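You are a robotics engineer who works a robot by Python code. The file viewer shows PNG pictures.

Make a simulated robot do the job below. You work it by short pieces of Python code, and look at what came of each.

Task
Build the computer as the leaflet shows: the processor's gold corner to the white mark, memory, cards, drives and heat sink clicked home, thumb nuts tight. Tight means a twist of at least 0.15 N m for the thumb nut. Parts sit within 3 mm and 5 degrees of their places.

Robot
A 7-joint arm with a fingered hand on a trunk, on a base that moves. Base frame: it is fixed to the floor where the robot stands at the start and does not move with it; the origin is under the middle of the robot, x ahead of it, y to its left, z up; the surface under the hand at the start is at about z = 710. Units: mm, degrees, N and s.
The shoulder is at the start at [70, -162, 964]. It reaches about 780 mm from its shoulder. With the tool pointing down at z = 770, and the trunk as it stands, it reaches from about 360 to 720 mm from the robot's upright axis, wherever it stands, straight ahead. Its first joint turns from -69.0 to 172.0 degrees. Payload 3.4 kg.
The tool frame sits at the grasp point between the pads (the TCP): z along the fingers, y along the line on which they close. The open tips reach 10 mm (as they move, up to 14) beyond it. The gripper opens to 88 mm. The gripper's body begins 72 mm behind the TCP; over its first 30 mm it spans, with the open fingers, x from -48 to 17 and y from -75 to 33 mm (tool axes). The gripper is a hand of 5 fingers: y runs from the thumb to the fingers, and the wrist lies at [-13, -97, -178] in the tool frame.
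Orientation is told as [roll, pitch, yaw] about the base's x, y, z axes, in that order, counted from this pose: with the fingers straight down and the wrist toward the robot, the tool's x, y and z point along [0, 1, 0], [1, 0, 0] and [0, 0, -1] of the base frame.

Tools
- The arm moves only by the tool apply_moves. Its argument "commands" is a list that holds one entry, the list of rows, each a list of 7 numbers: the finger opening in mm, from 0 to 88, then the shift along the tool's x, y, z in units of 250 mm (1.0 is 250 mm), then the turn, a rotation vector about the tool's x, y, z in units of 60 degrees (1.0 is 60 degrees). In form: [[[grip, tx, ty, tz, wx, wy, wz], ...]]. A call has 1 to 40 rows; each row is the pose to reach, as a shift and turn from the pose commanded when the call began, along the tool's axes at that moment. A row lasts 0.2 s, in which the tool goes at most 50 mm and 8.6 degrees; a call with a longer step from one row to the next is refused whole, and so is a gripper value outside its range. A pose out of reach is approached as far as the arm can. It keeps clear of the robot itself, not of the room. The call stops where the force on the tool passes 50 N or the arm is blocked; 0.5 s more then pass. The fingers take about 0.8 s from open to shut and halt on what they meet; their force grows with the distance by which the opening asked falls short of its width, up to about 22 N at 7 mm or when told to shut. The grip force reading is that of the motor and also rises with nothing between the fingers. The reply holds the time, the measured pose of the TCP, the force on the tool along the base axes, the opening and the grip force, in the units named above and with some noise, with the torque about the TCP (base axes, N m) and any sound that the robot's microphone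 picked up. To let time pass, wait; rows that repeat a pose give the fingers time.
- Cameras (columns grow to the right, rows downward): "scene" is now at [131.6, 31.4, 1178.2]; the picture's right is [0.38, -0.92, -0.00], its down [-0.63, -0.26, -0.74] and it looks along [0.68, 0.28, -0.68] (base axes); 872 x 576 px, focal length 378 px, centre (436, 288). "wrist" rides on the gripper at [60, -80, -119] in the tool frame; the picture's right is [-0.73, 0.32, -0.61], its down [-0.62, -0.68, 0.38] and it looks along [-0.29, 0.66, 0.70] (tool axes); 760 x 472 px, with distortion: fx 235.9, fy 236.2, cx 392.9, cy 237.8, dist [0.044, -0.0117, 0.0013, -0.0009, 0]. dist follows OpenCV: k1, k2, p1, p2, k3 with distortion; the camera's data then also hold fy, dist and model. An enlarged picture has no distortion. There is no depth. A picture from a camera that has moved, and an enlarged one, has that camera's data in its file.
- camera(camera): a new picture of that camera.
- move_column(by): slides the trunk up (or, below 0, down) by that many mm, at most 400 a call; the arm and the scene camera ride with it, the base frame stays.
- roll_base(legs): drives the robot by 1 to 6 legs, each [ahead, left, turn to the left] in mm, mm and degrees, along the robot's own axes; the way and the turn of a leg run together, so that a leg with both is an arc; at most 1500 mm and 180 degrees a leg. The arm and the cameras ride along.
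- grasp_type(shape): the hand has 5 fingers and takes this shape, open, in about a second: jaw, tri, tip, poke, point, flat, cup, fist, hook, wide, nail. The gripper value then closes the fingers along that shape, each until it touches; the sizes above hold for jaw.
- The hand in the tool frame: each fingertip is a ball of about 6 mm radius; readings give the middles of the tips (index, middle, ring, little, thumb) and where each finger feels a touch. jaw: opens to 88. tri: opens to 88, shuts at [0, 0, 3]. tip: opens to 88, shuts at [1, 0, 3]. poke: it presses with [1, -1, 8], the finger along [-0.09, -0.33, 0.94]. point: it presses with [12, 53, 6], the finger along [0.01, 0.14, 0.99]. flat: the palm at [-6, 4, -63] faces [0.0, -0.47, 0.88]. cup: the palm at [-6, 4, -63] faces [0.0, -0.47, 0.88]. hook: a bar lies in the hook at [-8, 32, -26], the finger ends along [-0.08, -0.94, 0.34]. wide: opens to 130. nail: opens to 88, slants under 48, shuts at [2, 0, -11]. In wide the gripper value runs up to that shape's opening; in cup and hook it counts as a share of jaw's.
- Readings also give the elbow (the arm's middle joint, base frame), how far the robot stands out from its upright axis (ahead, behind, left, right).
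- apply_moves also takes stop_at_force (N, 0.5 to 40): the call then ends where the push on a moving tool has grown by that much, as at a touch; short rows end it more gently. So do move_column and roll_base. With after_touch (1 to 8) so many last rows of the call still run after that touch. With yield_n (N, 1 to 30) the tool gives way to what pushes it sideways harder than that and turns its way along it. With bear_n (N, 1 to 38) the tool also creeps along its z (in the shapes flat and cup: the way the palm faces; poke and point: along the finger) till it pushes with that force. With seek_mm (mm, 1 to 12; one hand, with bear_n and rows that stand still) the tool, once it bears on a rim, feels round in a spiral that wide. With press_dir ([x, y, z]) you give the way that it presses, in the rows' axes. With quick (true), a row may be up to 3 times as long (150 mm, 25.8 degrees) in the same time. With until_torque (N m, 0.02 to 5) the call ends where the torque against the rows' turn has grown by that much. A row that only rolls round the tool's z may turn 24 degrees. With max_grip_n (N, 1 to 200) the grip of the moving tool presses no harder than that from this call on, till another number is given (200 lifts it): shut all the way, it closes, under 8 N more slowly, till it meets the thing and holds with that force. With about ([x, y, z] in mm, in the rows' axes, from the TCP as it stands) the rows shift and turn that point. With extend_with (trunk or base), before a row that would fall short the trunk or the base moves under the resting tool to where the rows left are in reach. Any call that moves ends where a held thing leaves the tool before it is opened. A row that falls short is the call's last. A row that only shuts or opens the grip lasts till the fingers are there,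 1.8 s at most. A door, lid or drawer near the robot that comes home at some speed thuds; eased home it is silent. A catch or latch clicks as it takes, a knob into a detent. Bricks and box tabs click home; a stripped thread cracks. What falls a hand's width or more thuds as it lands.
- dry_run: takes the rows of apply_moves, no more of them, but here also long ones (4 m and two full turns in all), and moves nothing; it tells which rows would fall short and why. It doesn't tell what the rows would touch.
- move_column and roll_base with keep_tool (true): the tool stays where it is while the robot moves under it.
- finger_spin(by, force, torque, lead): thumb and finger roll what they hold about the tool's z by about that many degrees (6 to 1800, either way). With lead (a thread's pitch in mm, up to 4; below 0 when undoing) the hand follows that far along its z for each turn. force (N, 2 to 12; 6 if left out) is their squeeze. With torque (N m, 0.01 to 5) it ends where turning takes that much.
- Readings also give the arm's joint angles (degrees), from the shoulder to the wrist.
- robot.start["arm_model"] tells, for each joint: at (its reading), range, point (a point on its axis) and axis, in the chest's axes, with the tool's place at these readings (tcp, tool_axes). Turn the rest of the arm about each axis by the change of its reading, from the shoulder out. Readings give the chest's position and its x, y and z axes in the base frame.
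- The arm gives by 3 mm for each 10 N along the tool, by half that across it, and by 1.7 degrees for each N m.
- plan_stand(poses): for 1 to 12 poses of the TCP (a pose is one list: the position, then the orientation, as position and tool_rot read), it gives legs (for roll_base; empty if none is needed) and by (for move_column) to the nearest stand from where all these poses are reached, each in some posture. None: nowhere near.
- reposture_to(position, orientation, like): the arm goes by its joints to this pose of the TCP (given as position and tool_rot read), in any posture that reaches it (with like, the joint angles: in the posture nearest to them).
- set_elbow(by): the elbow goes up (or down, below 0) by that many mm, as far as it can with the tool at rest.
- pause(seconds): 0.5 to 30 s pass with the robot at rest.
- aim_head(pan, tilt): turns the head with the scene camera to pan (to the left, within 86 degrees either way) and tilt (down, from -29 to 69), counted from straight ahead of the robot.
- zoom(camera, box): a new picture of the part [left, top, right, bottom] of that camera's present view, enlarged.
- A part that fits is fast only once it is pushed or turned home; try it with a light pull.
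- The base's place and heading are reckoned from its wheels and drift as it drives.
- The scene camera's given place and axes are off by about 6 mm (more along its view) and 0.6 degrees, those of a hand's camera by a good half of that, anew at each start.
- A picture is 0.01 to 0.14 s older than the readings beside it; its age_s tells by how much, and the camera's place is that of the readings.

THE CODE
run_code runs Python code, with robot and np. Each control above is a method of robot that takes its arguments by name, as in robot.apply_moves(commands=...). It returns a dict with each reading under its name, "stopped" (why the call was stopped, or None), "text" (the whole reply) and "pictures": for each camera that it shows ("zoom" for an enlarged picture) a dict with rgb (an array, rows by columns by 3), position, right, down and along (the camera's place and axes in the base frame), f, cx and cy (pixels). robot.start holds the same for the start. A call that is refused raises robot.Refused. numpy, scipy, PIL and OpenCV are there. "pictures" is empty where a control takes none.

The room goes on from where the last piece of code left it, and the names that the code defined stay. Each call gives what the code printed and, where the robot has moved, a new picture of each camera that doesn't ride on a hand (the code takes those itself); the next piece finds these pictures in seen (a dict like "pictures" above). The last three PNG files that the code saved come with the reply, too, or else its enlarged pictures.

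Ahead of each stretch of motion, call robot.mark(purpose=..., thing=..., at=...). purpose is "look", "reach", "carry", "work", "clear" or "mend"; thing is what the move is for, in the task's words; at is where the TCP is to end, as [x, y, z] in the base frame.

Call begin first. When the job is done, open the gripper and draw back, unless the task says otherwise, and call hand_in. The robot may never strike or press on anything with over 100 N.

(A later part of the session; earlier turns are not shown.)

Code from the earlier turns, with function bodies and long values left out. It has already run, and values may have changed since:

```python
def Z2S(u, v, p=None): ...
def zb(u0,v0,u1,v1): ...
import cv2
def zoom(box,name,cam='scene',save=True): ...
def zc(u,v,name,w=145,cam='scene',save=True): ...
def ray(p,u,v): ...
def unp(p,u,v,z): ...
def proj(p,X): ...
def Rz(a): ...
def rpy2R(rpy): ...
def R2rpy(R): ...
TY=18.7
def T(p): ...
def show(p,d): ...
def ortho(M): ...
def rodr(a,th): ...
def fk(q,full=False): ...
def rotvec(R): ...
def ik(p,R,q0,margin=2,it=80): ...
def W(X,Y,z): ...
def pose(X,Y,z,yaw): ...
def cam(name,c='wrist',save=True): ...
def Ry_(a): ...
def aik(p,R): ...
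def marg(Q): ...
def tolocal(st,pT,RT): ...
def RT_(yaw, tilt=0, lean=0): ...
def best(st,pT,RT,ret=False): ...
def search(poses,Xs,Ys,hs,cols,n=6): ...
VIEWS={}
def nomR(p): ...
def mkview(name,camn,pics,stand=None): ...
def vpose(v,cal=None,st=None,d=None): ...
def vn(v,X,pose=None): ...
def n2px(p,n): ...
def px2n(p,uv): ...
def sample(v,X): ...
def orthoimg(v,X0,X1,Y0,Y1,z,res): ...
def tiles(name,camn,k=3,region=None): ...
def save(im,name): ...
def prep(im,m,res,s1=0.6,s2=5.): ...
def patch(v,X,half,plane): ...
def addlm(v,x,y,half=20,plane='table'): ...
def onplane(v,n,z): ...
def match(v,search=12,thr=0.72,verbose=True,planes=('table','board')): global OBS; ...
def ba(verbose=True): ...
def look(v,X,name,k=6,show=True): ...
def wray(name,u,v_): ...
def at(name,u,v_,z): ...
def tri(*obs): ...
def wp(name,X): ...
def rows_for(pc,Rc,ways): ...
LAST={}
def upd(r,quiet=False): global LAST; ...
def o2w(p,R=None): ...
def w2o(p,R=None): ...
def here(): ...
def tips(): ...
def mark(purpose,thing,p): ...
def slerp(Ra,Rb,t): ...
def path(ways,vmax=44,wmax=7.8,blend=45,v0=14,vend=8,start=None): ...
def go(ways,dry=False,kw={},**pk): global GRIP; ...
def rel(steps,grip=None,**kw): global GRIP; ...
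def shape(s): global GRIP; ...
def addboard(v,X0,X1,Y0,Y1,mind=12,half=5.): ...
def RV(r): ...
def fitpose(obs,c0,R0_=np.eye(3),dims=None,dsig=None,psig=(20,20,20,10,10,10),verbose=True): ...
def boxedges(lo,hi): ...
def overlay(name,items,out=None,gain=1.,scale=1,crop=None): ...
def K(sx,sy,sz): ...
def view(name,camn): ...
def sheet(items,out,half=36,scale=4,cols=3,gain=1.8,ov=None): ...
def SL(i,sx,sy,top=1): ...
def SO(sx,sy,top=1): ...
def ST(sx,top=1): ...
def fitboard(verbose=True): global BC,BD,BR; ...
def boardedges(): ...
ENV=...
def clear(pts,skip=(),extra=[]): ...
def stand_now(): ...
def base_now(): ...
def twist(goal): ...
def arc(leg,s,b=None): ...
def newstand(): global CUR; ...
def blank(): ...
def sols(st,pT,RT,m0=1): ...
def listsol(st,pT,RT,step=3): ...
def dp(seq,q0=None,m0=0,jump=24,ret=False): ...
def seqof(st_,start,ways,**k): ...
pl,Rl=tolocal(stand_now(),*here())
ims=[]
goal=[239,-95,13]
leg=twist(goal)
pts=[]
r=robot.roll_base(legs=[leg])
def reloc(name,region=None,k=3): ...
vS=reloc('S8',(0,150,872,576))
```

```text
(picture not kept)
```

```python
_=look(vS,[911,-273,725],'S8cpu',16);_=look(vS,[900,-405,735],'S8mem',6);_=look(vS,[570,88,730],'S8sock',10)
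for n,x in dict(fan=[737,-356,755],d1=[722,-263,765],d2=[613,-284,765],cool=[700,-470,770],cool2=[640,-480,740],dsl=[565,-25,730],pci=[610,220,735],rail=[672,225,800],sp=[600,480,720],nuts=[620,610,720],bar=[710,560,725],card1=[880,500,760],card2=[880,610,770]).items(): look(vS,x,'S8'+n,6,False)
```

```text
at 42 s; pictures: S8cpu.png, S8mem.png, S8sock.png
```

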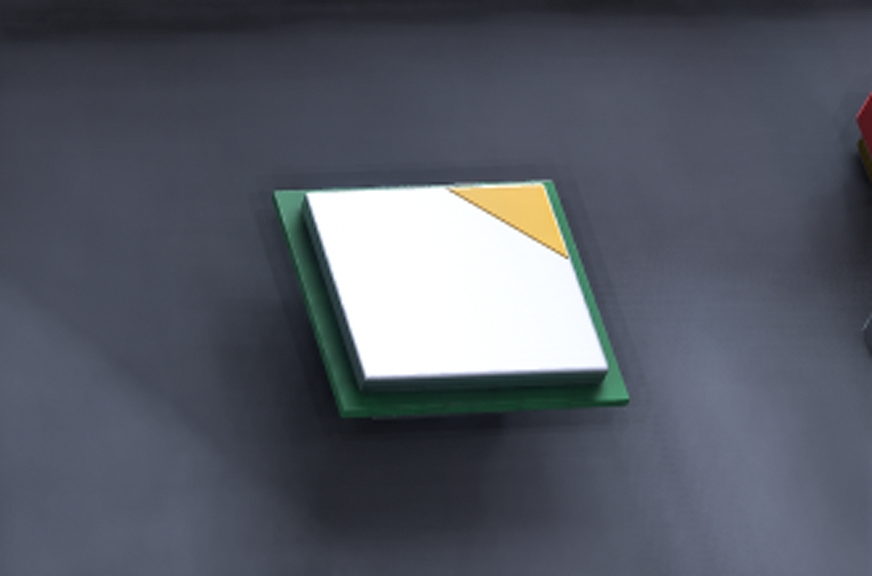

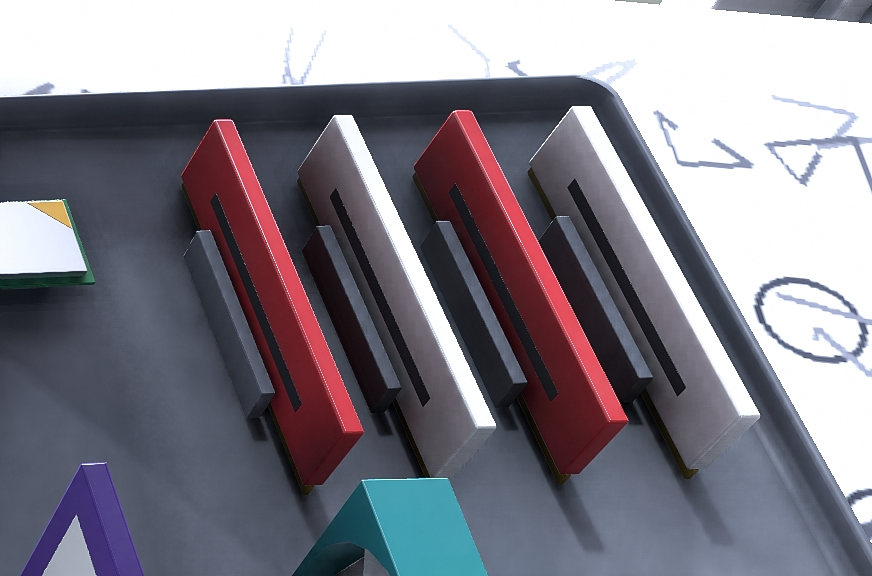

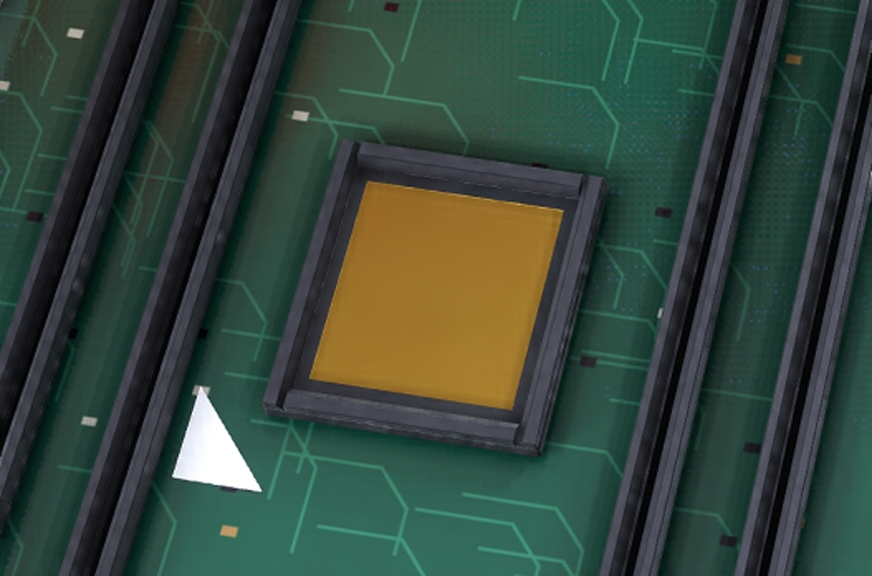

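```python
def SU(sx,sy): return lambda d:np.array([sx*d[0]/2,sy*d[0]/2,0])
def LI(sx,sy): return lambda d:np.array([sx*d[1]/2,sy*d[1]/2,d[2]])
COBS=[('S8cpu',273,190,SU(1,1)),('S8cpu',552,180,SU(1,-1)),('S8cpu',629,400,SU(-1,-1)),('S8cpu',341,411,SU(-1,1)),('S8cpu',306,193,LI(1,1)),('S8cpu',544,184,LI(1,-1)),('S8cpu',607,370,LI(-1,-1)),('S8cpu',365,378,LI(-1,1)),
('r1',162,205,SU(1,1)),('wc',271,63,SU(1,1)),('r1',294,250,SU(-1,-1)),('wc',454,306,SU(-1,-1)),('r1',171,201,LI(1,1)),('wc',292,67,LI(1,1)),('r1',251,196,LI(1,-1)),('wc',448,165,LI(1,-1)),('r1',286,238,LI(-1,-1)),('wc',447,272,LI(-1,-1))]
cC,RC,dC=fitpose(COBS,np.array([911,-273,725.]),Rz(11),dims=[37.5,32,3],dsig=[2,2,2],psig=(20,20,20,.01,.01,5))
yC=np.degrees(np.arctan2(RC[1,0],RC[0,0]));print(yC)
TL=8;R1=RT_(yC-90,TL)
ways=[([790,-265,900],RT_(-40,TL),60),([895,-278,815],R1,48),(cC+[-4,0,32],R1,47)]
print(clear(path(ways)+[(cC,R1)]));print(dp(seqof(stand_now(),here(),ways+[(cC,R1)]),np.array(LAST['joint angles'])))
mark('reach','processor',cC+[0,0,32])
shape('nail')
go(ways+[(cC,R1)],dry=True);blank()
```

```text
c [ 910.5 -273.   725.6] rot [-0.0, 0.0, 0.06] dims [37.4 31.6  3.1] sd [0.45, 0.15, 0.38, 0.01, 0.01, 0.33, 0.26, 0.25, 0.26] res [0.4 0.3 0.3 0.3 0.4 0.5 0.5 0.2 0.7 0.8 0.6 0.4 1.6 0.5 0.9 0.7 0.4 0.7]
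11.057760368074403
{'leaf4': (28, 0), 'leaf3': (21, 0), 'm1': (7, 10), 'leaf2': (25, 0)}
7.569406267595132
t42.8 p [742.6 -59.4 974.4] rpy [ 0.2 -0.1  8.7] F [ 1.   0.6 -0.3] M [-0.0, -0.01, 0.0] w 80.0 gf 0.1 q [112, 36, -113, 120, 62, -72, 95] | 
[[1.1, 47.9, 1.9], [-8.2, -2.6, -38.1], [-20.7, -6.5, -45.6], [-30.9, -6.6, -51.7], [0.9, -49.9, 1.1]]
16 rows: every row is in reach
at 43 s; pictures: scene, n.png
```

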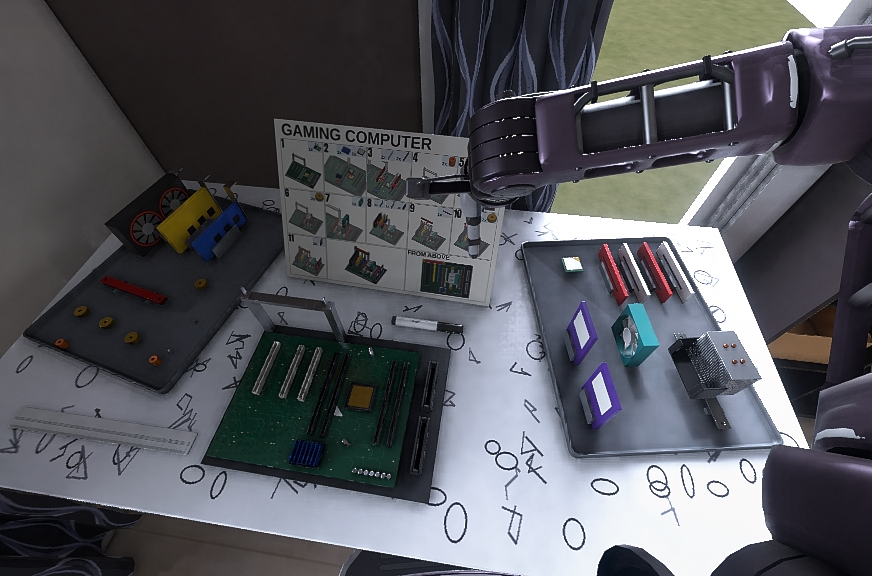

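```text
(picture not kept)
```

```python
go(ways);print(LAST['fingertips']);print(tips())
vW=tiles('W9','wrist',3,(0,0,500,472));vS=tiles('S9','scene',3,(300,200,800,560))
for v in (vW,vS): match(v,search=4)
_=ba()
_=look(vW,cC+[0,0,15],'W9a',3);_=look(vS,cC+[0,0,45],'S9a',6)
```

```text
t49.3 p [ 907.1 -273.5  757.7] rpy [  8.2   0.1 -78.9] F [-0.3 -0.6 -0.9] M [-0.01, 0.03, 0.0] w 47.0 gf 0.1 q [80, 25, -121, 48, 69, -71, 132] | joints allow a turn about the tool's z of: [10.0, -150.0]
[[0.6, 29.3, -11.9], [-7.3, -3.3, -39.0], [-20.7, -6.5, -45.6], [-30.9, -6.6, -51.7], [-0.7, -29.5, -11.4]]
[[ 911.7 -302.5  769.5]
 [ 893.9 -272.8  795.3]
 [ 879.4 -272.4  799.9]
 [ 868.6 -274.4  804.5]
 [ 899.2 -245.   768.9]]
W9 matched 0 
S9 matched 73 ('median', array([-0.1, -0.1]), 'sd', array([0.1, 0.1]))
scene [-1.5, -4.01, -2.56, 0.08, -0.19, 0.13] sd [0.37, 0.41, 0.58, 0.05, 0.06, 0.06]
wrist [2.9, -1.16, -6.41, -0.11, 0.0, -0.08] sd [0.42, 0.37, 0.41, 0.06, 0.05, 0.06]
{'table': (np.float64(710.21), [0.52]), 'board': (np.float64(726.27), [0.52])} {1: [10.96, 6.94, -20.21], 2: [7.88, 2.91, -19.61]}
  S7 64 med 0.2 d [-0.15, 0.12, -0.17, -0.01, -0.06, -0.03]
  W7 61 med 0.4 d [0.01, 0.23, 0.33, -0.0, -0.03, -0.03]
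  S8 89 med 0.1 d [-0.05, -0.07, -0.05, 0.01, -0.0, -0.0]
  S9 73 med 0.2 d [0.05, -0.03, -0.09, 0.01, -0.01, 0.0]
at 49 s; pictures: scene, W9a.png, S9a.png
```

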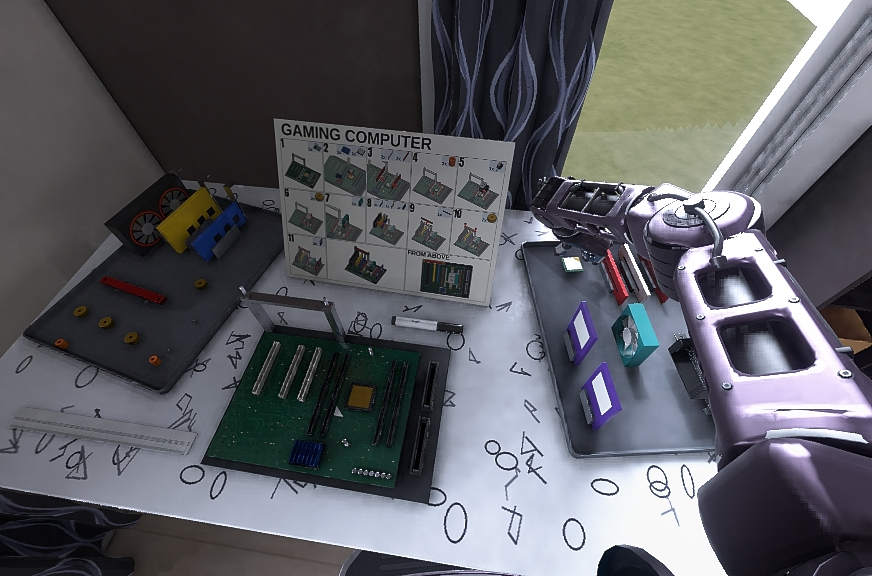

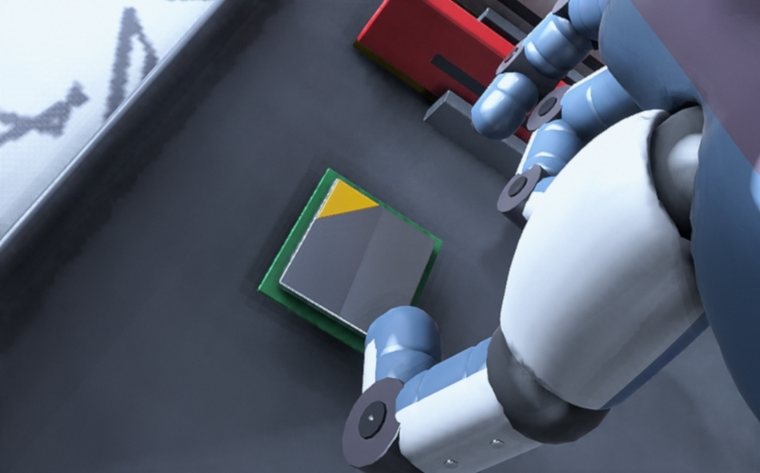

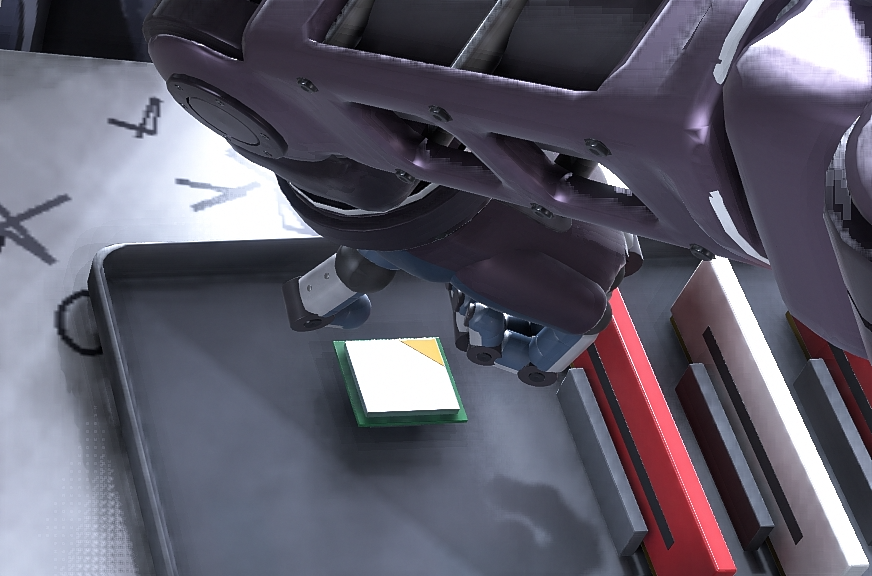

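```python
tp=tips()
_=look(vS,tp[4],'S9t',20,False);_=look(vW,tp[0],'W9i',10,False);_=look(vW,tp[4],'W9t',8,False)
def circ(r,z=0,n=24,ax=2):
    a=np.linspace(0,2*np.pi,n+1);q=np.roll(np.c_[r*np.cos(a),r*np.sin(a),0*a+z],(ax+1)%3,axis=1);return list(zip(q,q[1:]))
p,R=here()
for n,i,o in (('S9t',4,'a'),('W9i',0,'b'),('W9t',4,'c')): overlay(n,[(tp[i],R,circ(6,ax=0)+[([0,0,0],[0,0,10]),([0,-10,0],[0,10,0])])],o,gain=1.5)
cC2,RC2,dC2=fitpose(COBS+[('W9a',329,168,SU(1,-1)),('W9a',258,289,SU(1,1)),('W9a',443,240,SU(-1,-1)),('W9a',337,178,LI(1,-1)),('W9a',280,282,LI(1,1)),('W9a',436,240,LI(-1,-1))],np.array([911,-273,725.]),Rz(11),dims=[37.5,32,3],dsig=[2,2,2],psig=(20,20,20,.01,.01,5))
print(at('W9a',258,289,cC2[2])/2+at('W9a',443,240,cC2[2])/2)
```

```text
c [ 908.6 -272.2  726.9] rot [0.0, 0.0, 0.5] dims [37.3 31.5  3. ] sd [0.09, 0.1, 0.19, 0.01, 0.01, 0.21, 0.18, 0.17, 0.23] res [2.  1.7 1.2 1.6 1.4 1.6 0.8 1.5 1.  2.9 1.  1.6 1.3 2.4 0.7 1.9 0.2 1.  1.3 1.1 0.2 1.7 1.7 0.4]
[ 908.6 -272.2  726.9]
at 49 s; pictures: a.png, b.png, c.png
```

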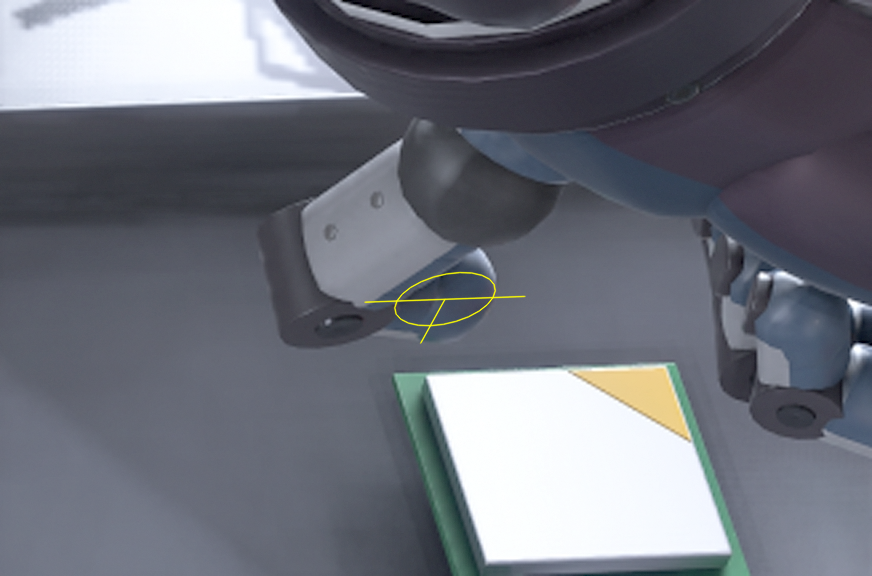

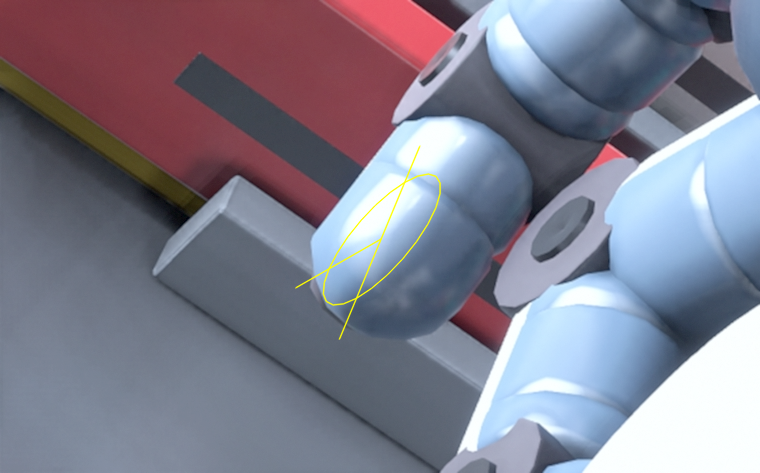

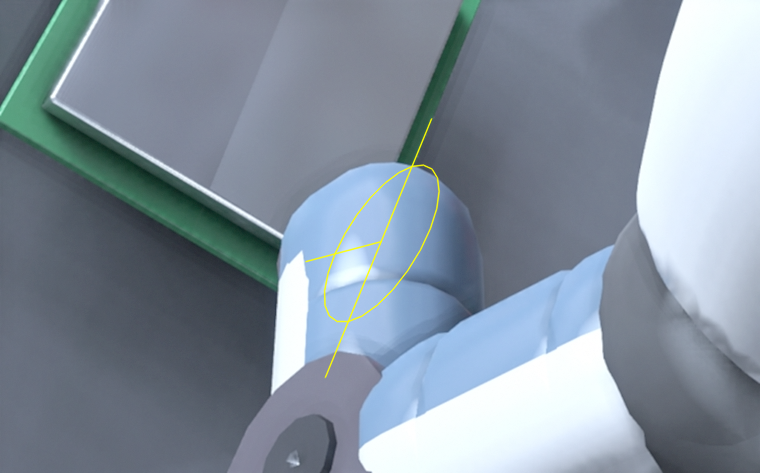

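```python
R1=RT_(11.4-90,TL);tg=np.array([908.9,-272.3,726.7+2.3])-R1@np.array([0,0,-11.5])
mark('reach','processor',tg)
go([(tg,R1,47)],vend=5)
tp=tips();mid=(tp[0]+tp[4])/2;print('mid',mid,'err',tg-here()[0])
vW=view('W10','wrist');_=look(vW,cC2,'W10a',4)
c,_,_=cC2,0,0
overlay('W10a',[(cC2,RC2,boxedges([-18.7,-18.7,-1.5],[18.7,18.7,0])),(cC,RC,boxedges([-18.7,-18.7,-1.5],[18.7,18.7,0]))],'W10a')
```

```text
t50.5 p [ 910.3 -271.2  718.6] rpy [  8.1   0.1 -78.6] F [-0.  -0.1 -0.2] M [-0.02, -0.02, 0.02] w 47.0 gf 0.0 q [72, 19, -119, 32, 69, -66, 126] | joints allow a turn about the tool's z of: [0.0, -130.0]
mid [ 908.6 -271.5  730.1] err [ 0.2 -0.8 -1. ]
at 50 s; pictures: scene, W10a.png
```

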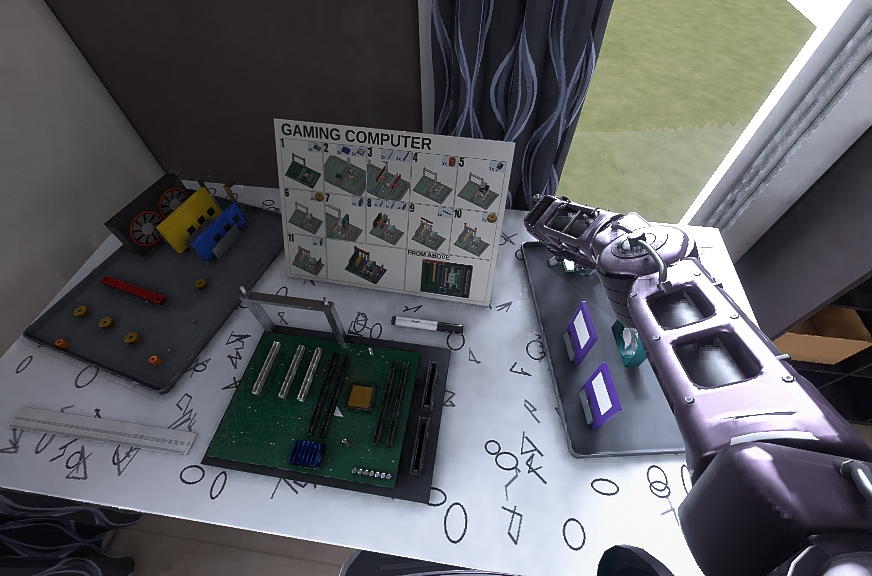

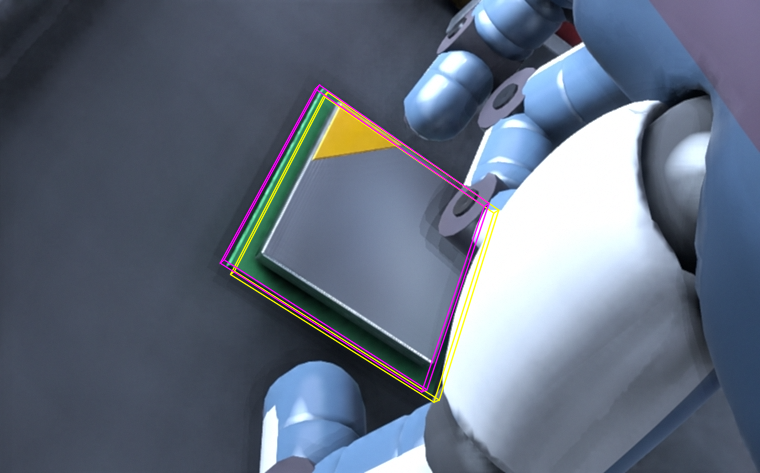

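```python
rel([[0.8,-0.9,-1.4]]*2,grip=[47,0],max_grip_n=8)
print(LAST['fingertips']);tp=tips();print((tp[0]+tp[4])/2)
vW=view('W11','wrist');_=look(vW,cC2,'W11a',4)
```

```text
t52.0 p [ 912.3 -272.   718.9] rpy [  8.1   0.  -78.8] F [-0.3 -0.3  2.8] M [-0.01, -0.01, 0.04] w 31.1 gf 5.2 q [71, 18, -119, 30, 70, -65, 125] | touch: [[0.3, 18.6, -7.5], -, -, -, [1.4, -20.4, -6.9]] ; joints allow a turn about the tool's z of: [0.0, -130.0]
[[1.6, 20.1, -10.4], [-7.6, -2.4, -42.9], [-20.5, -6.4, -50.5], [-30.1, -6.1, -55.2], [0.8, -23.1, -11.2]]
[ 911.6 -270.6  729.8]
at 52 s; pictures: scene, W11a.png
```

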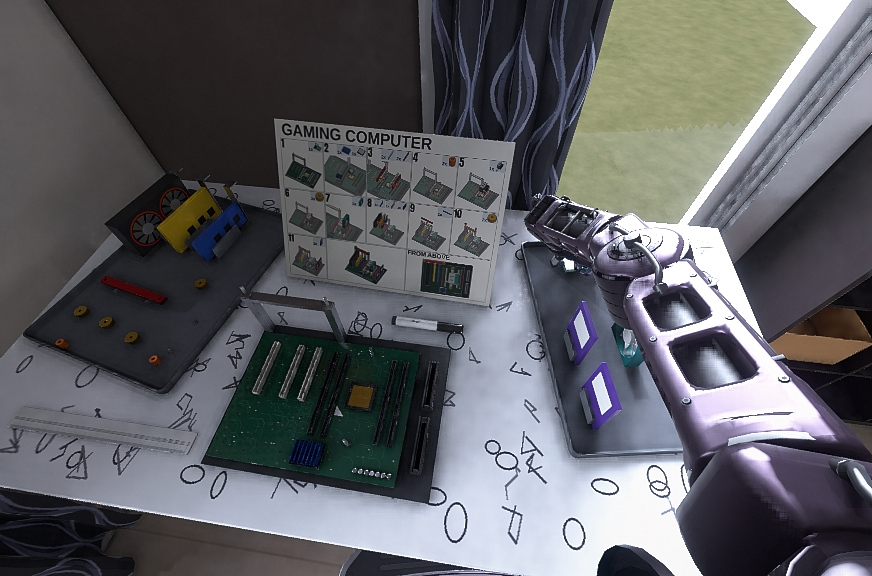

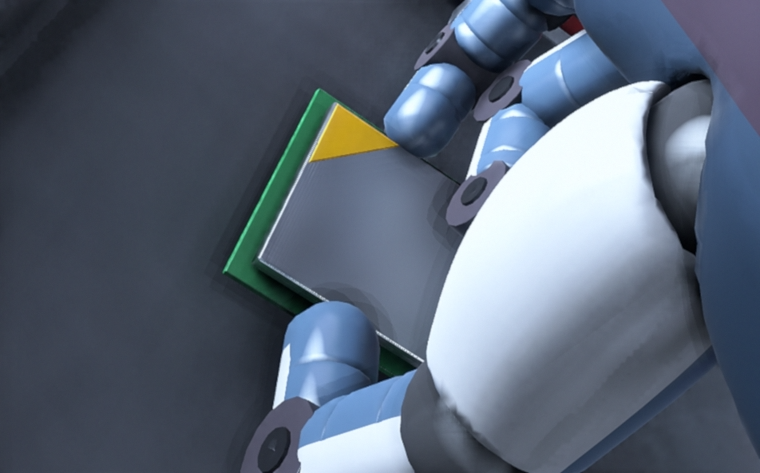

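```python
mark('carry','processor',[570.6,88,735])
rel([[0,0,3],[0,0,8],[0,0,14]])
print(LAST['fingertips'])
vW=view('W12','wrist');_=look(vW,cC2+[0,0,14],'W12a',4)
```

```text
t53.2 p [ 910.8 -271.7  731.3] rpy [  8.    0.  -78.8] F [ 0.5 -0.1 -1.1] M [-0.0, -0.01, 0.03] w 19.2 gf 8.3 q [74, 21, -119, 37, 68, -68, 128] | touch: [[2.1, 13.7, -7.1], -, -, -, [3.3, -14.2, -6.2]] ; joints allow a turn about the tool's z of: [0.0, -140.0]
[[2.0, 12.6, -10.5], [-6.6, -2.3, -48.9], [-20.3, -4.3, -54.0], [-30.8, -4.9, -57.8], [1.4, -18.6, -11.3]]
at 53 s; pictures: scene, W12a.png
```

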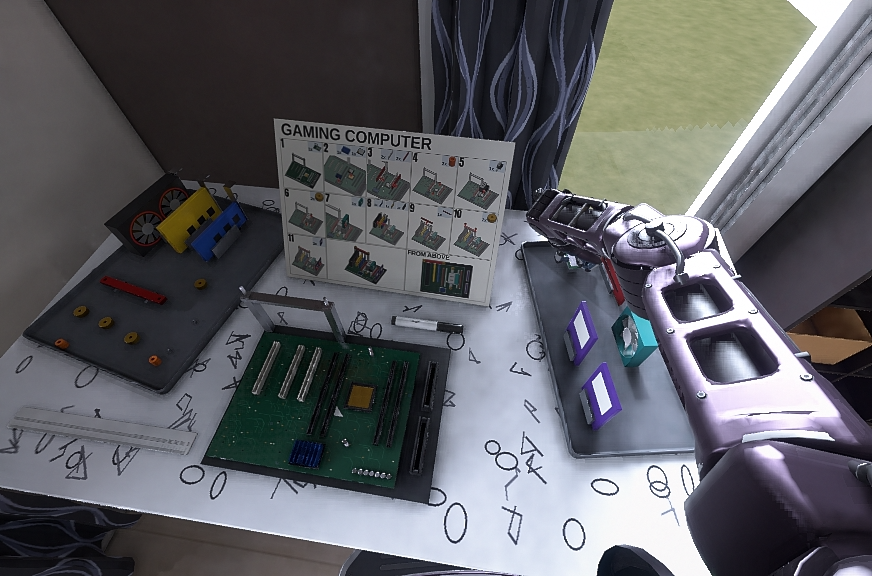

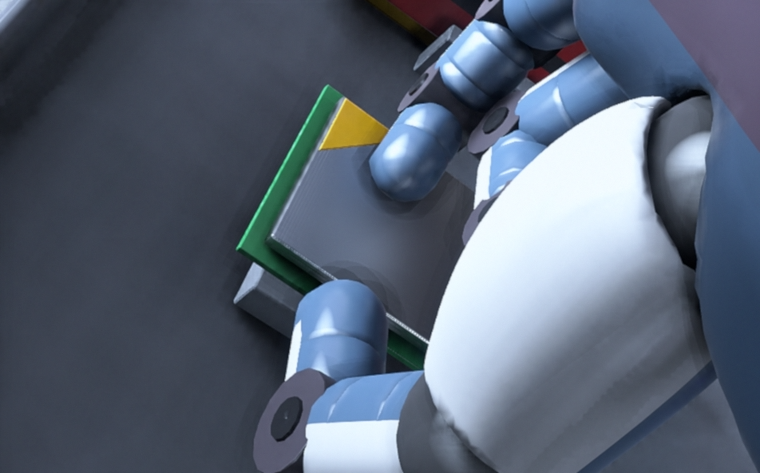

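```python
cH,RH,_=fitpose([('W12a',328,84,SU(1,-1)),('W12a',237,247,SU(1,1)),('W12a',343,97,LI(1,-1)),('W12a',270,235,LI(1,1)),('W12a',320,150,lambda d:[d[1]/2,-d[1]/2+12.6,d[2]]),('W12a',388,129,lambda d:[d[1]/2-12.6,-d[1]/2,d[2]])],cC2+[0,0,13],RC2,dims=[37.4,31.6,3.05],dsig=[.05,.05,.05],psig=(3,3,3,6,6,4))
tp=tips();print('tips in cpu frame',(tp[[0,4]]-cH)@RH)
p,R=here();print('touch',(p+np.array([[2.1,13.7,-7.1],[3.3,-14.2,-6.2]])@R.T-cH)@RH)
vS=view('S12','scene');_=look(vS,cH,'S12a',14)
cpuE=boxedges([-18.7,-18.7,-1.5],[18.7,18.7,0])+boxedges([-15.8,-15.8,0],[15.8,15.8,3.05])
overlay('W12a',[(cH,RH,cpuE)],'a');overlay('S12a',[(cH,RH,cpuE)],'b',gain=1.5)
```

```text
c [ 909.3 -278.3  734.7] rot [2.91, -1.7, -1.46] dims [37.4 31.6  3. ] sd [0.2, 2.11, 2.78, 1.64, 1.54, 0.45, 0.05, 0.05, 0.05] res [ 0.7  0.5  0.6  0.5  4.3 16.2]
tips in cpu frame [[ 3.7 -6.   7.4]
 [ 2.3 25.2  6.8]]
touch [[ 4.1 -7.2  4.1]
 [ 4.8 20.6  2.1]]
at 53 s; pictures: S12a.png, a.png, b.png
```

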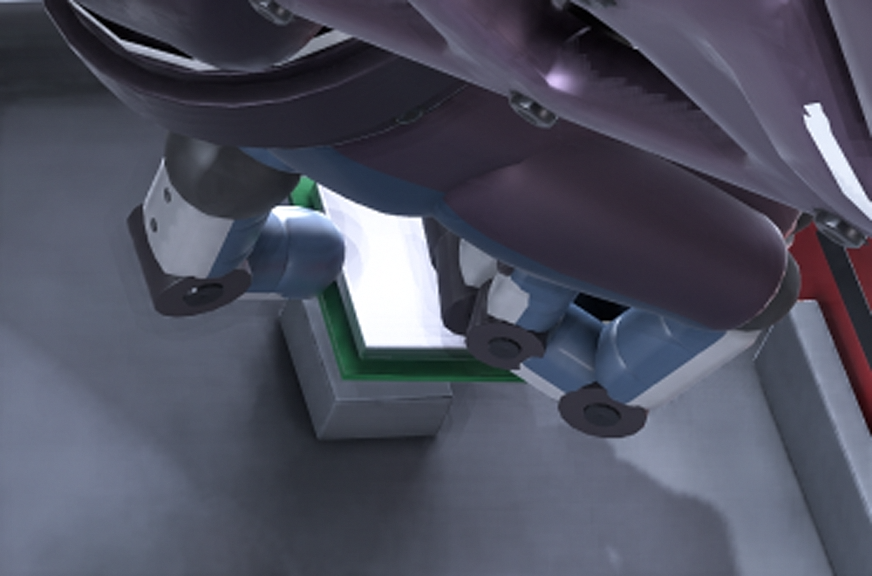

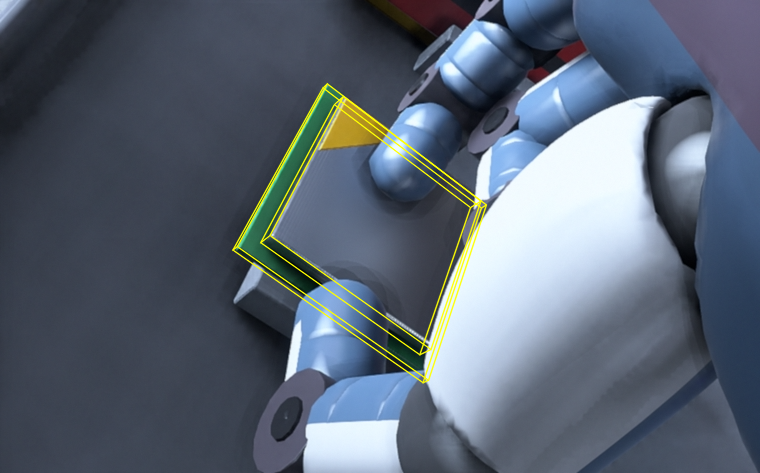

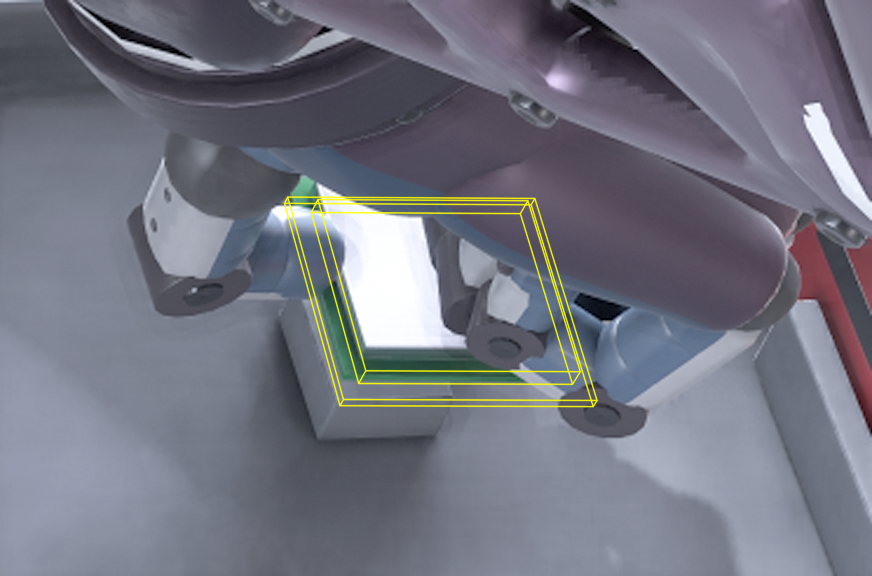

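```python
cH,RH,_=fitpose([('W12a',328,84,SU(1,-1)),('W12a',237,247,SU(1,1)),('W12a',343,97,LI(1,-1)),('W12a',270,235,LI(1,1)),('S12a',343,376,SU(-1,1)),('S12a',364,347,LI(-1,1))],cC2+[0,0,13],RC2,dims=[37.4,31.6,3.05],dsig=[.05,.05,.05],psig=(5,5,5,6,6,4))
tp=tips();print('tips in cpu frame',(tp[[0,4]]-cH)@RH)
p,R=here();print('touch',(p+np.array([[2.1,13.7,-7.1],[3.3,-14.2,-6.2]])@R.T-cH)@RH)
overlay('W12a',[(cH,RH,cpuE)],'a');overlay('S12a',[(cH,RH,cpuE)],'b',gain=1.5)
```

```text
c [ 909.3 -276.8  738. ] rot [3.29, 2.4, -1.71] dims [37.4 31.6  3. ] sd [0.1, 0.32, 0.36, 0.65, 0.91, 0.26, 0.05, 0.05, 0.05] res [0.9 0.3 1.2 0.2 0.3 0.1]
tips in cpu frame [[ 3.  -7.5  4.6]
 [ 1.6 23.7  3.3]]
touch [[ 3.7 -8.8  1.3]
 [ 4.4 19.  -1.1]]
at 53 s; pictures: a.png, b.png
```

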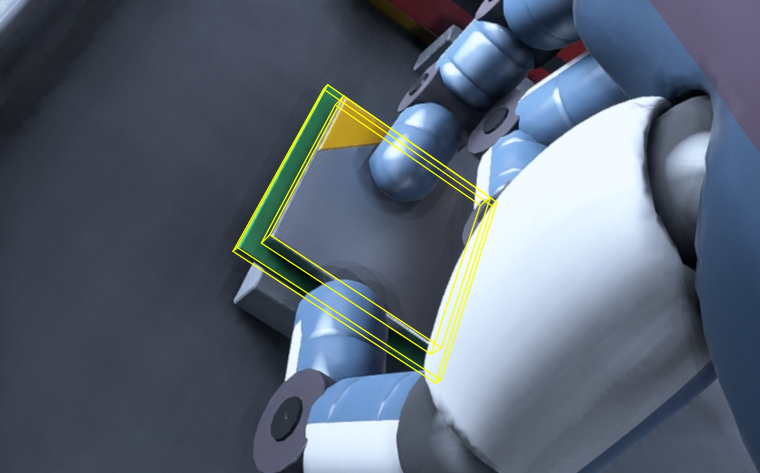

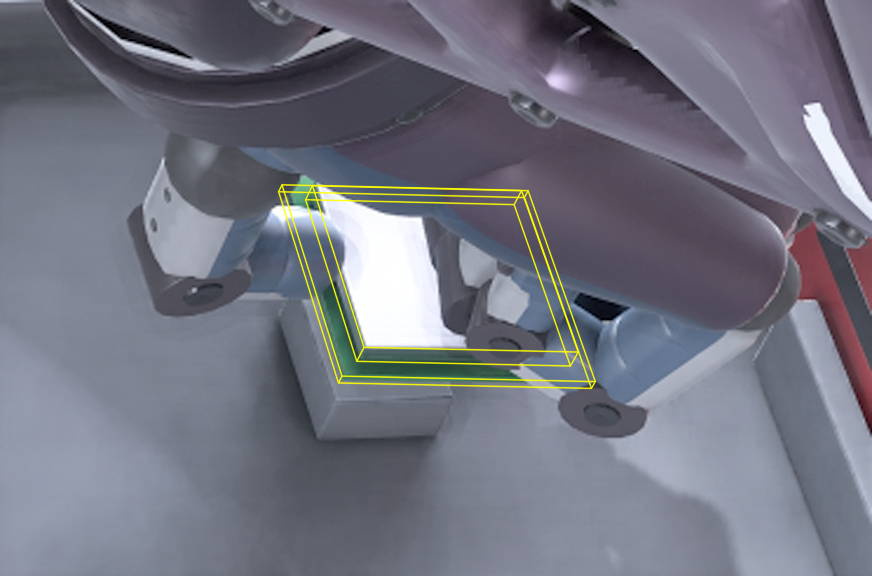

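```python
rel([[0,0,2],[0,0,5]],grip=17.5)
print(LAST['fingertips'])
vW=view('W13','wrist');_=look(vW,cH+[0,0,5],'W13a',4)
TL=8
ways=[([893,-280,835],RT_(-78.6,TL)),([790,-255,875],RT_(-35,TL)),([660,-20,850],RT_(40,TL)),([575,84,800],RT_(90,TL)),([572,88,750],RT_(90,TL))]
print(clear(path(ways)));go(ways,dry=True)
```

```text
t54.1 p [ 912.  -272.1  735.8] rpy [  8.    0.  -78.8] F [-0.7  0.2  0.8] M [0.02, -0.02, 0.01] w 18.2 gf 0.1 q [75, 22, -119, 38, 68, -68, 128] | touch: [[1.2, 12.2, -6.1], -, -, -, -] ; joints allow a turn about the tool's z of: [10.0, -140.0]
[[2.0, 12.6, -10.5], [-6.5, -2.9, -45.2], [-21.1, -5.3, -50.9], [-29.4, -5.6, -55.2], [1.5, -17.6, -11.5]]
{'leaf3': (22, 0), 'leaf4': (28, 0), 'leaf2': (39, 4), 'm1': (28, 10)}
27 rows: every row is in reach
at 55 s; pictures: scene, W13a.png
```

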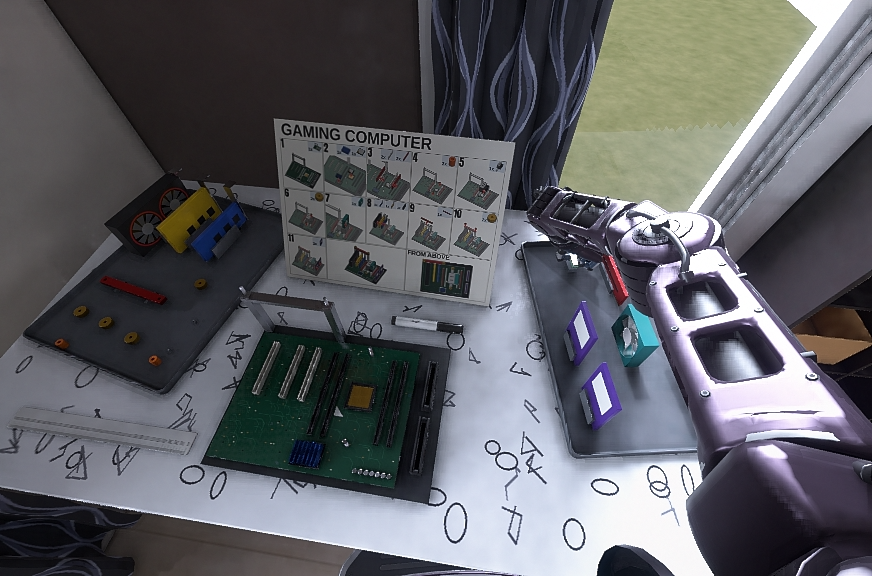

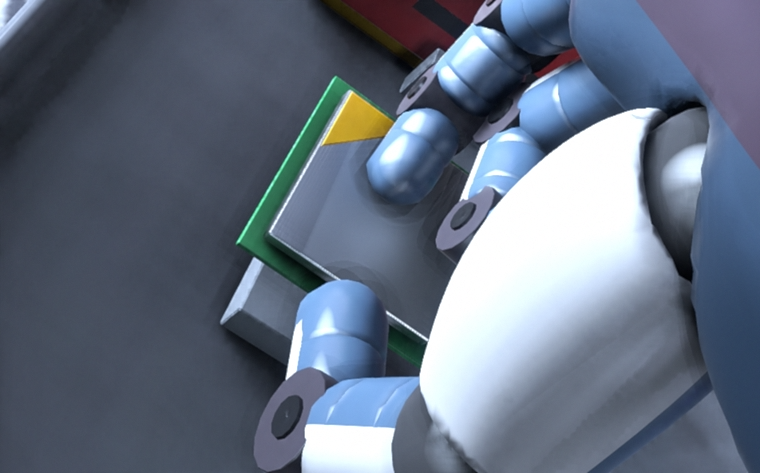

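```python
mark('carry','processor',[572,88,750])
go(ways,vmax=38,wmax=7)
print(LAST['fingertips'])
vW=tiles('W14','wrist',3,(0,100,500,472));vS=tiles('S14','scene',4,(200,300,520,520))
for v in (vW,vS): match(v,search=4)
_=ba();fitboard(False)
_=look(vW,BC+[0,0,20],'W14a',3.2);_=look(vS,BC+[0,0,20],'S14a',9)
```

```text
t55.3 p [ 912.  -271.9  735.6] rpy [  8.    0.  -78.8] F [-0.4 -0.1  0. ] M [-0.01, 0.01, 0.0] w 18.9 gf 0.1 q [75, 22, -119, 38, 68, -68, 128] | touch: [[0.7, 15.5, -5.1], -, -, -, -] ; joints allow a turn about the tool's z of: [10.0, -140.0] ; stopped in row 1: the held thing left the tool; the commanded pose is now the measured one
[[2.0, 15.5, -10.6], [-6.9, -2.6, -39.1], [-20.9, -6.2, -46.2], [-30.3, -7.1, -52.2], [2.4, -15.9, -11.4]]
W14 matched 0 
S14 matched 86 ('median', array([-0.1, -0.2]), 'sd', array([0. , 0.1]))
scene [-1.5, -4.01, -2.54, 0.08, -0.19, 0.13] sd [0.36, 0.41, 0.58, 0.05, 0.06, 0.06]
wrist [2.88, -1.14, -6.41, -0.11, 0.0, -0.07] sd [0.42, 0.37, 0.41, 0.06, 0.05, 0.06]
{'table': (np.float64(710.23), [0.52]), 'board': (np.float64(726.28), [0.52])} {1: [10.96, 6.96, -20.21], 2: [7.87, 2.94, -19.61]}
  W7 61 med 0.4 d [0.0, 0.25, 0.34, 0.0, -0.03, -0.03]
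  S8 89 med 0.1 d [-0.03, -0.06, -0.03, 0.01, -0.0, -0.0]
  S9 73 med 0.2 d [0.07, -0.01, -0.07, 0.01, -0.01, 0.0]
  S14 86 med 0.1 d [-0.05, -0.07, -0.09, 0.01, -0.0, -0.0]
Traceback (most recent call last):
  File "code56", line 8, in <module>
    _=look(vW,BC+[0,0,20],'W14a',3.2);_=look(vS,BC+[0,0,20],'S14a',9)
  File "code17", line 7, in look
    p=robot.zoom(camera=v['cam'],box=[int(a),int(b),int(a+w),int(b+h)])['pictures']['zoom'];v['pics'].append(p);p['view']=v['name'];P[name]=p
                                      ~~~^^^
ValueError: cannot convert float NaN to integer
at 55 s; pictures: scene, 297_zoom.png, 298_zoom.png, 299_zoom.png
```

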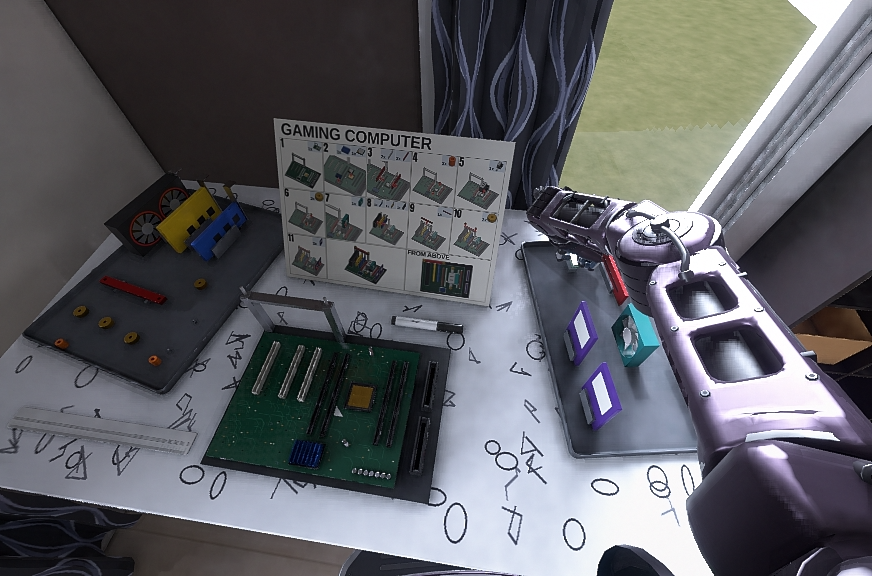

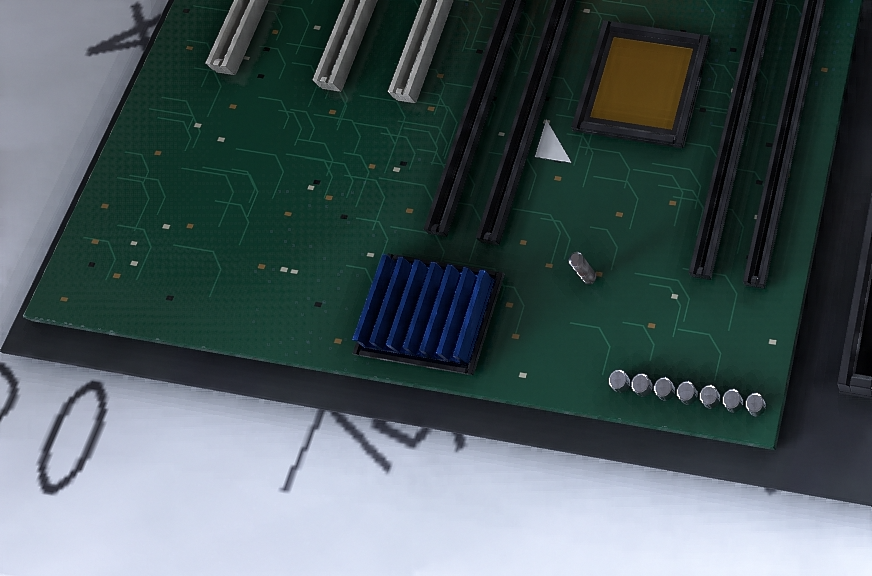

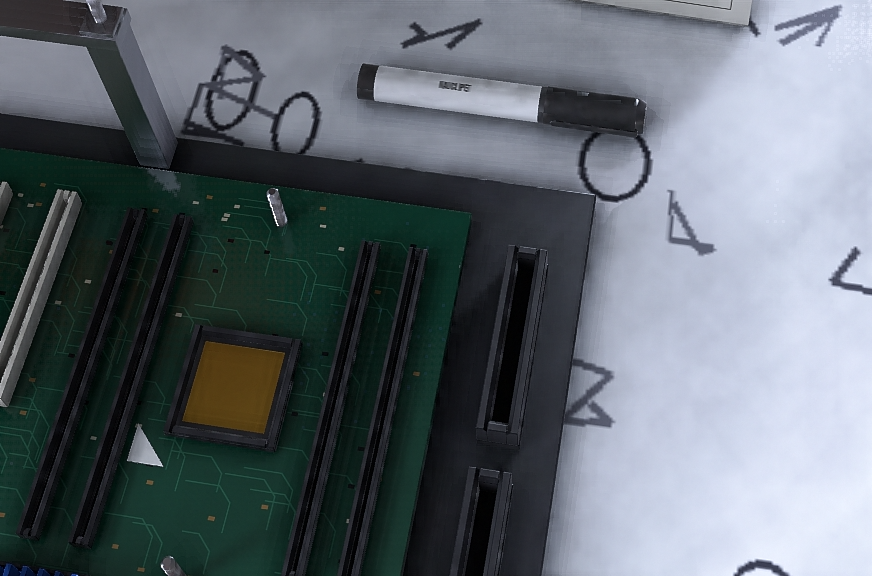

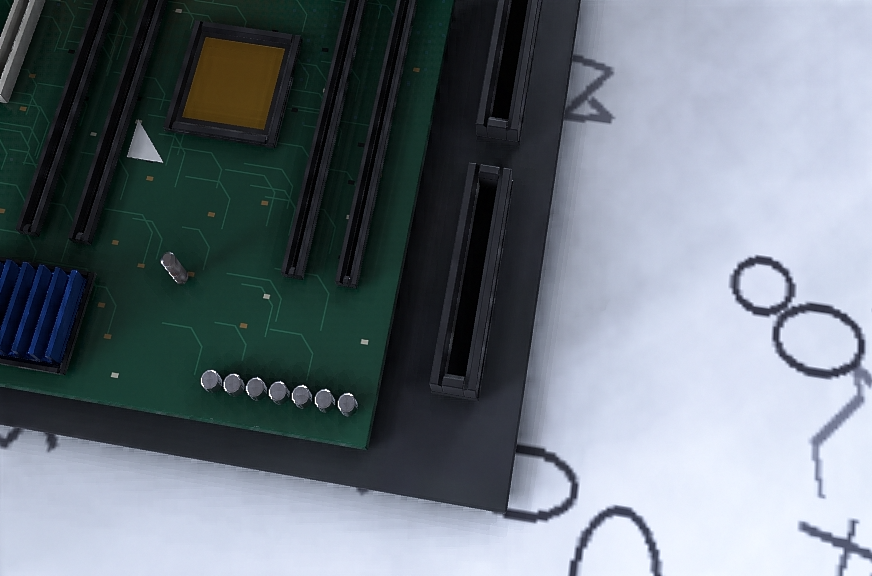

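```python
_=look(vW,cH+[0,0,5],'W14a',4);_=look(vS,cH,'S14a',14)
```

```text
at 55 s; pictures: W14a.png, S14a.png
```

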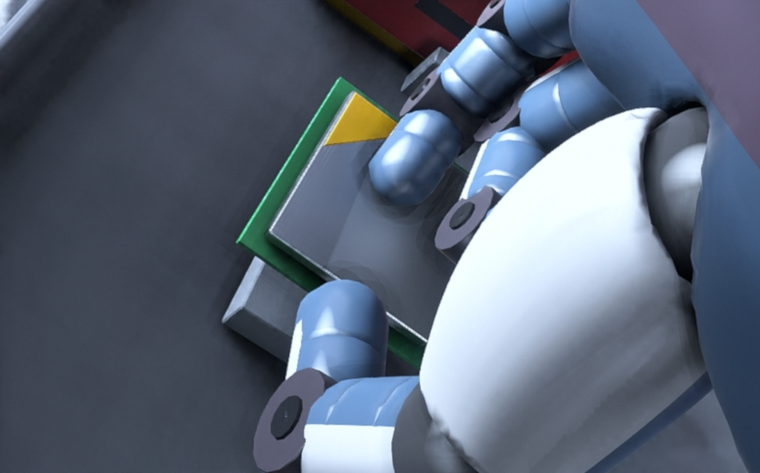

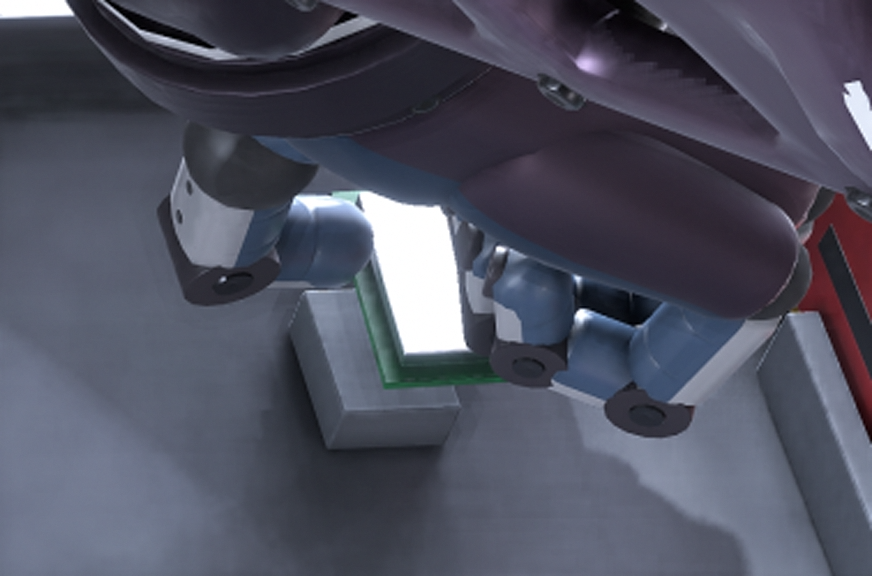

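```python
mark('carry','processor',[572,88,750])
r=go(ways,vmax=36,wmax=6.5,v0=6)
print(LAST['fingertips'])
assert r['stopped'] is None
vW=tiles('W15','wrist',3,(0,100,500,472));vS=tiles('S15','scene',4,(200,300,520,520))
for v in (vW,vS): match(v,search=4)
_=ba();fitboard(False)
_=look(vW,BC+[0,0,20],'W15a',3.2);_=look(vS,BC+[0,0,20],'S15a',9)
```

```text
t62.1 p [571.   86.6 750.5] rpy [ 7.8  0.3 89.9] F [ 0.4  0.3 -0.5] M [0.02, -0.01, -0.03] w 18.1 gf 0.1 q [90, 7, -137, 102, 32, -11, 68] | touch: [[1.3, 13.5, -6.4], -, -, -, -] ; joints allow a turn about the tool's z of: [140.0, -110.0]
[[1.8, 14.9, -11.0], [-6.9, -2.6, -39.1], [-20.9, -6.2, -46.2], [-30.3, -7.1, -52.2], [2.4, -15.9, -11.4]]
W15 matched 45 ('median', array([ 0.4, -0.3]), 'sd', array([0.2, 0.1]))
S15 matched 71 ('median', array([-0.1, -0. ]), 'sd', array([0. , 0.1]))
scene [-1.37, -3.98, -2.43, 0.1, -0.19, 0.12] sd [0.35, 0.41, 0.56, 0.04, 0.06, 0.06]
wrist [2.79, -1.13, -6.32, -0.09, 0.02, -0.08] sd [0.4, 0.35, 0.41, 0.05, 0.05, 0.06]
{'table': (np.float64(710.3), [0.52]), 'board': (np.float64(726.34), [0.51])} {1: [10.86, 7.0, -20.22], 2: [7.52, 3.12, -19.6]}
  S9 73 med 0.2 d [0.12, -0.01, -0.06, 0.02, -0.0, 0.0]
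  S14 86 med 0.1 d [0.0, -0.08, -0.07, 0.02, 0.01, 0.0]
  W15 45 med 0.2 d [-0.19, -0.02, 0.31, 0.02, 0.04, 0.03]
  S15 71 med 0.1 d [0.02, -0.09, -0.04, 0.02, 0.01, -0.0]
at 62 s; pictures: scene, W15a.png, S15a.png
```

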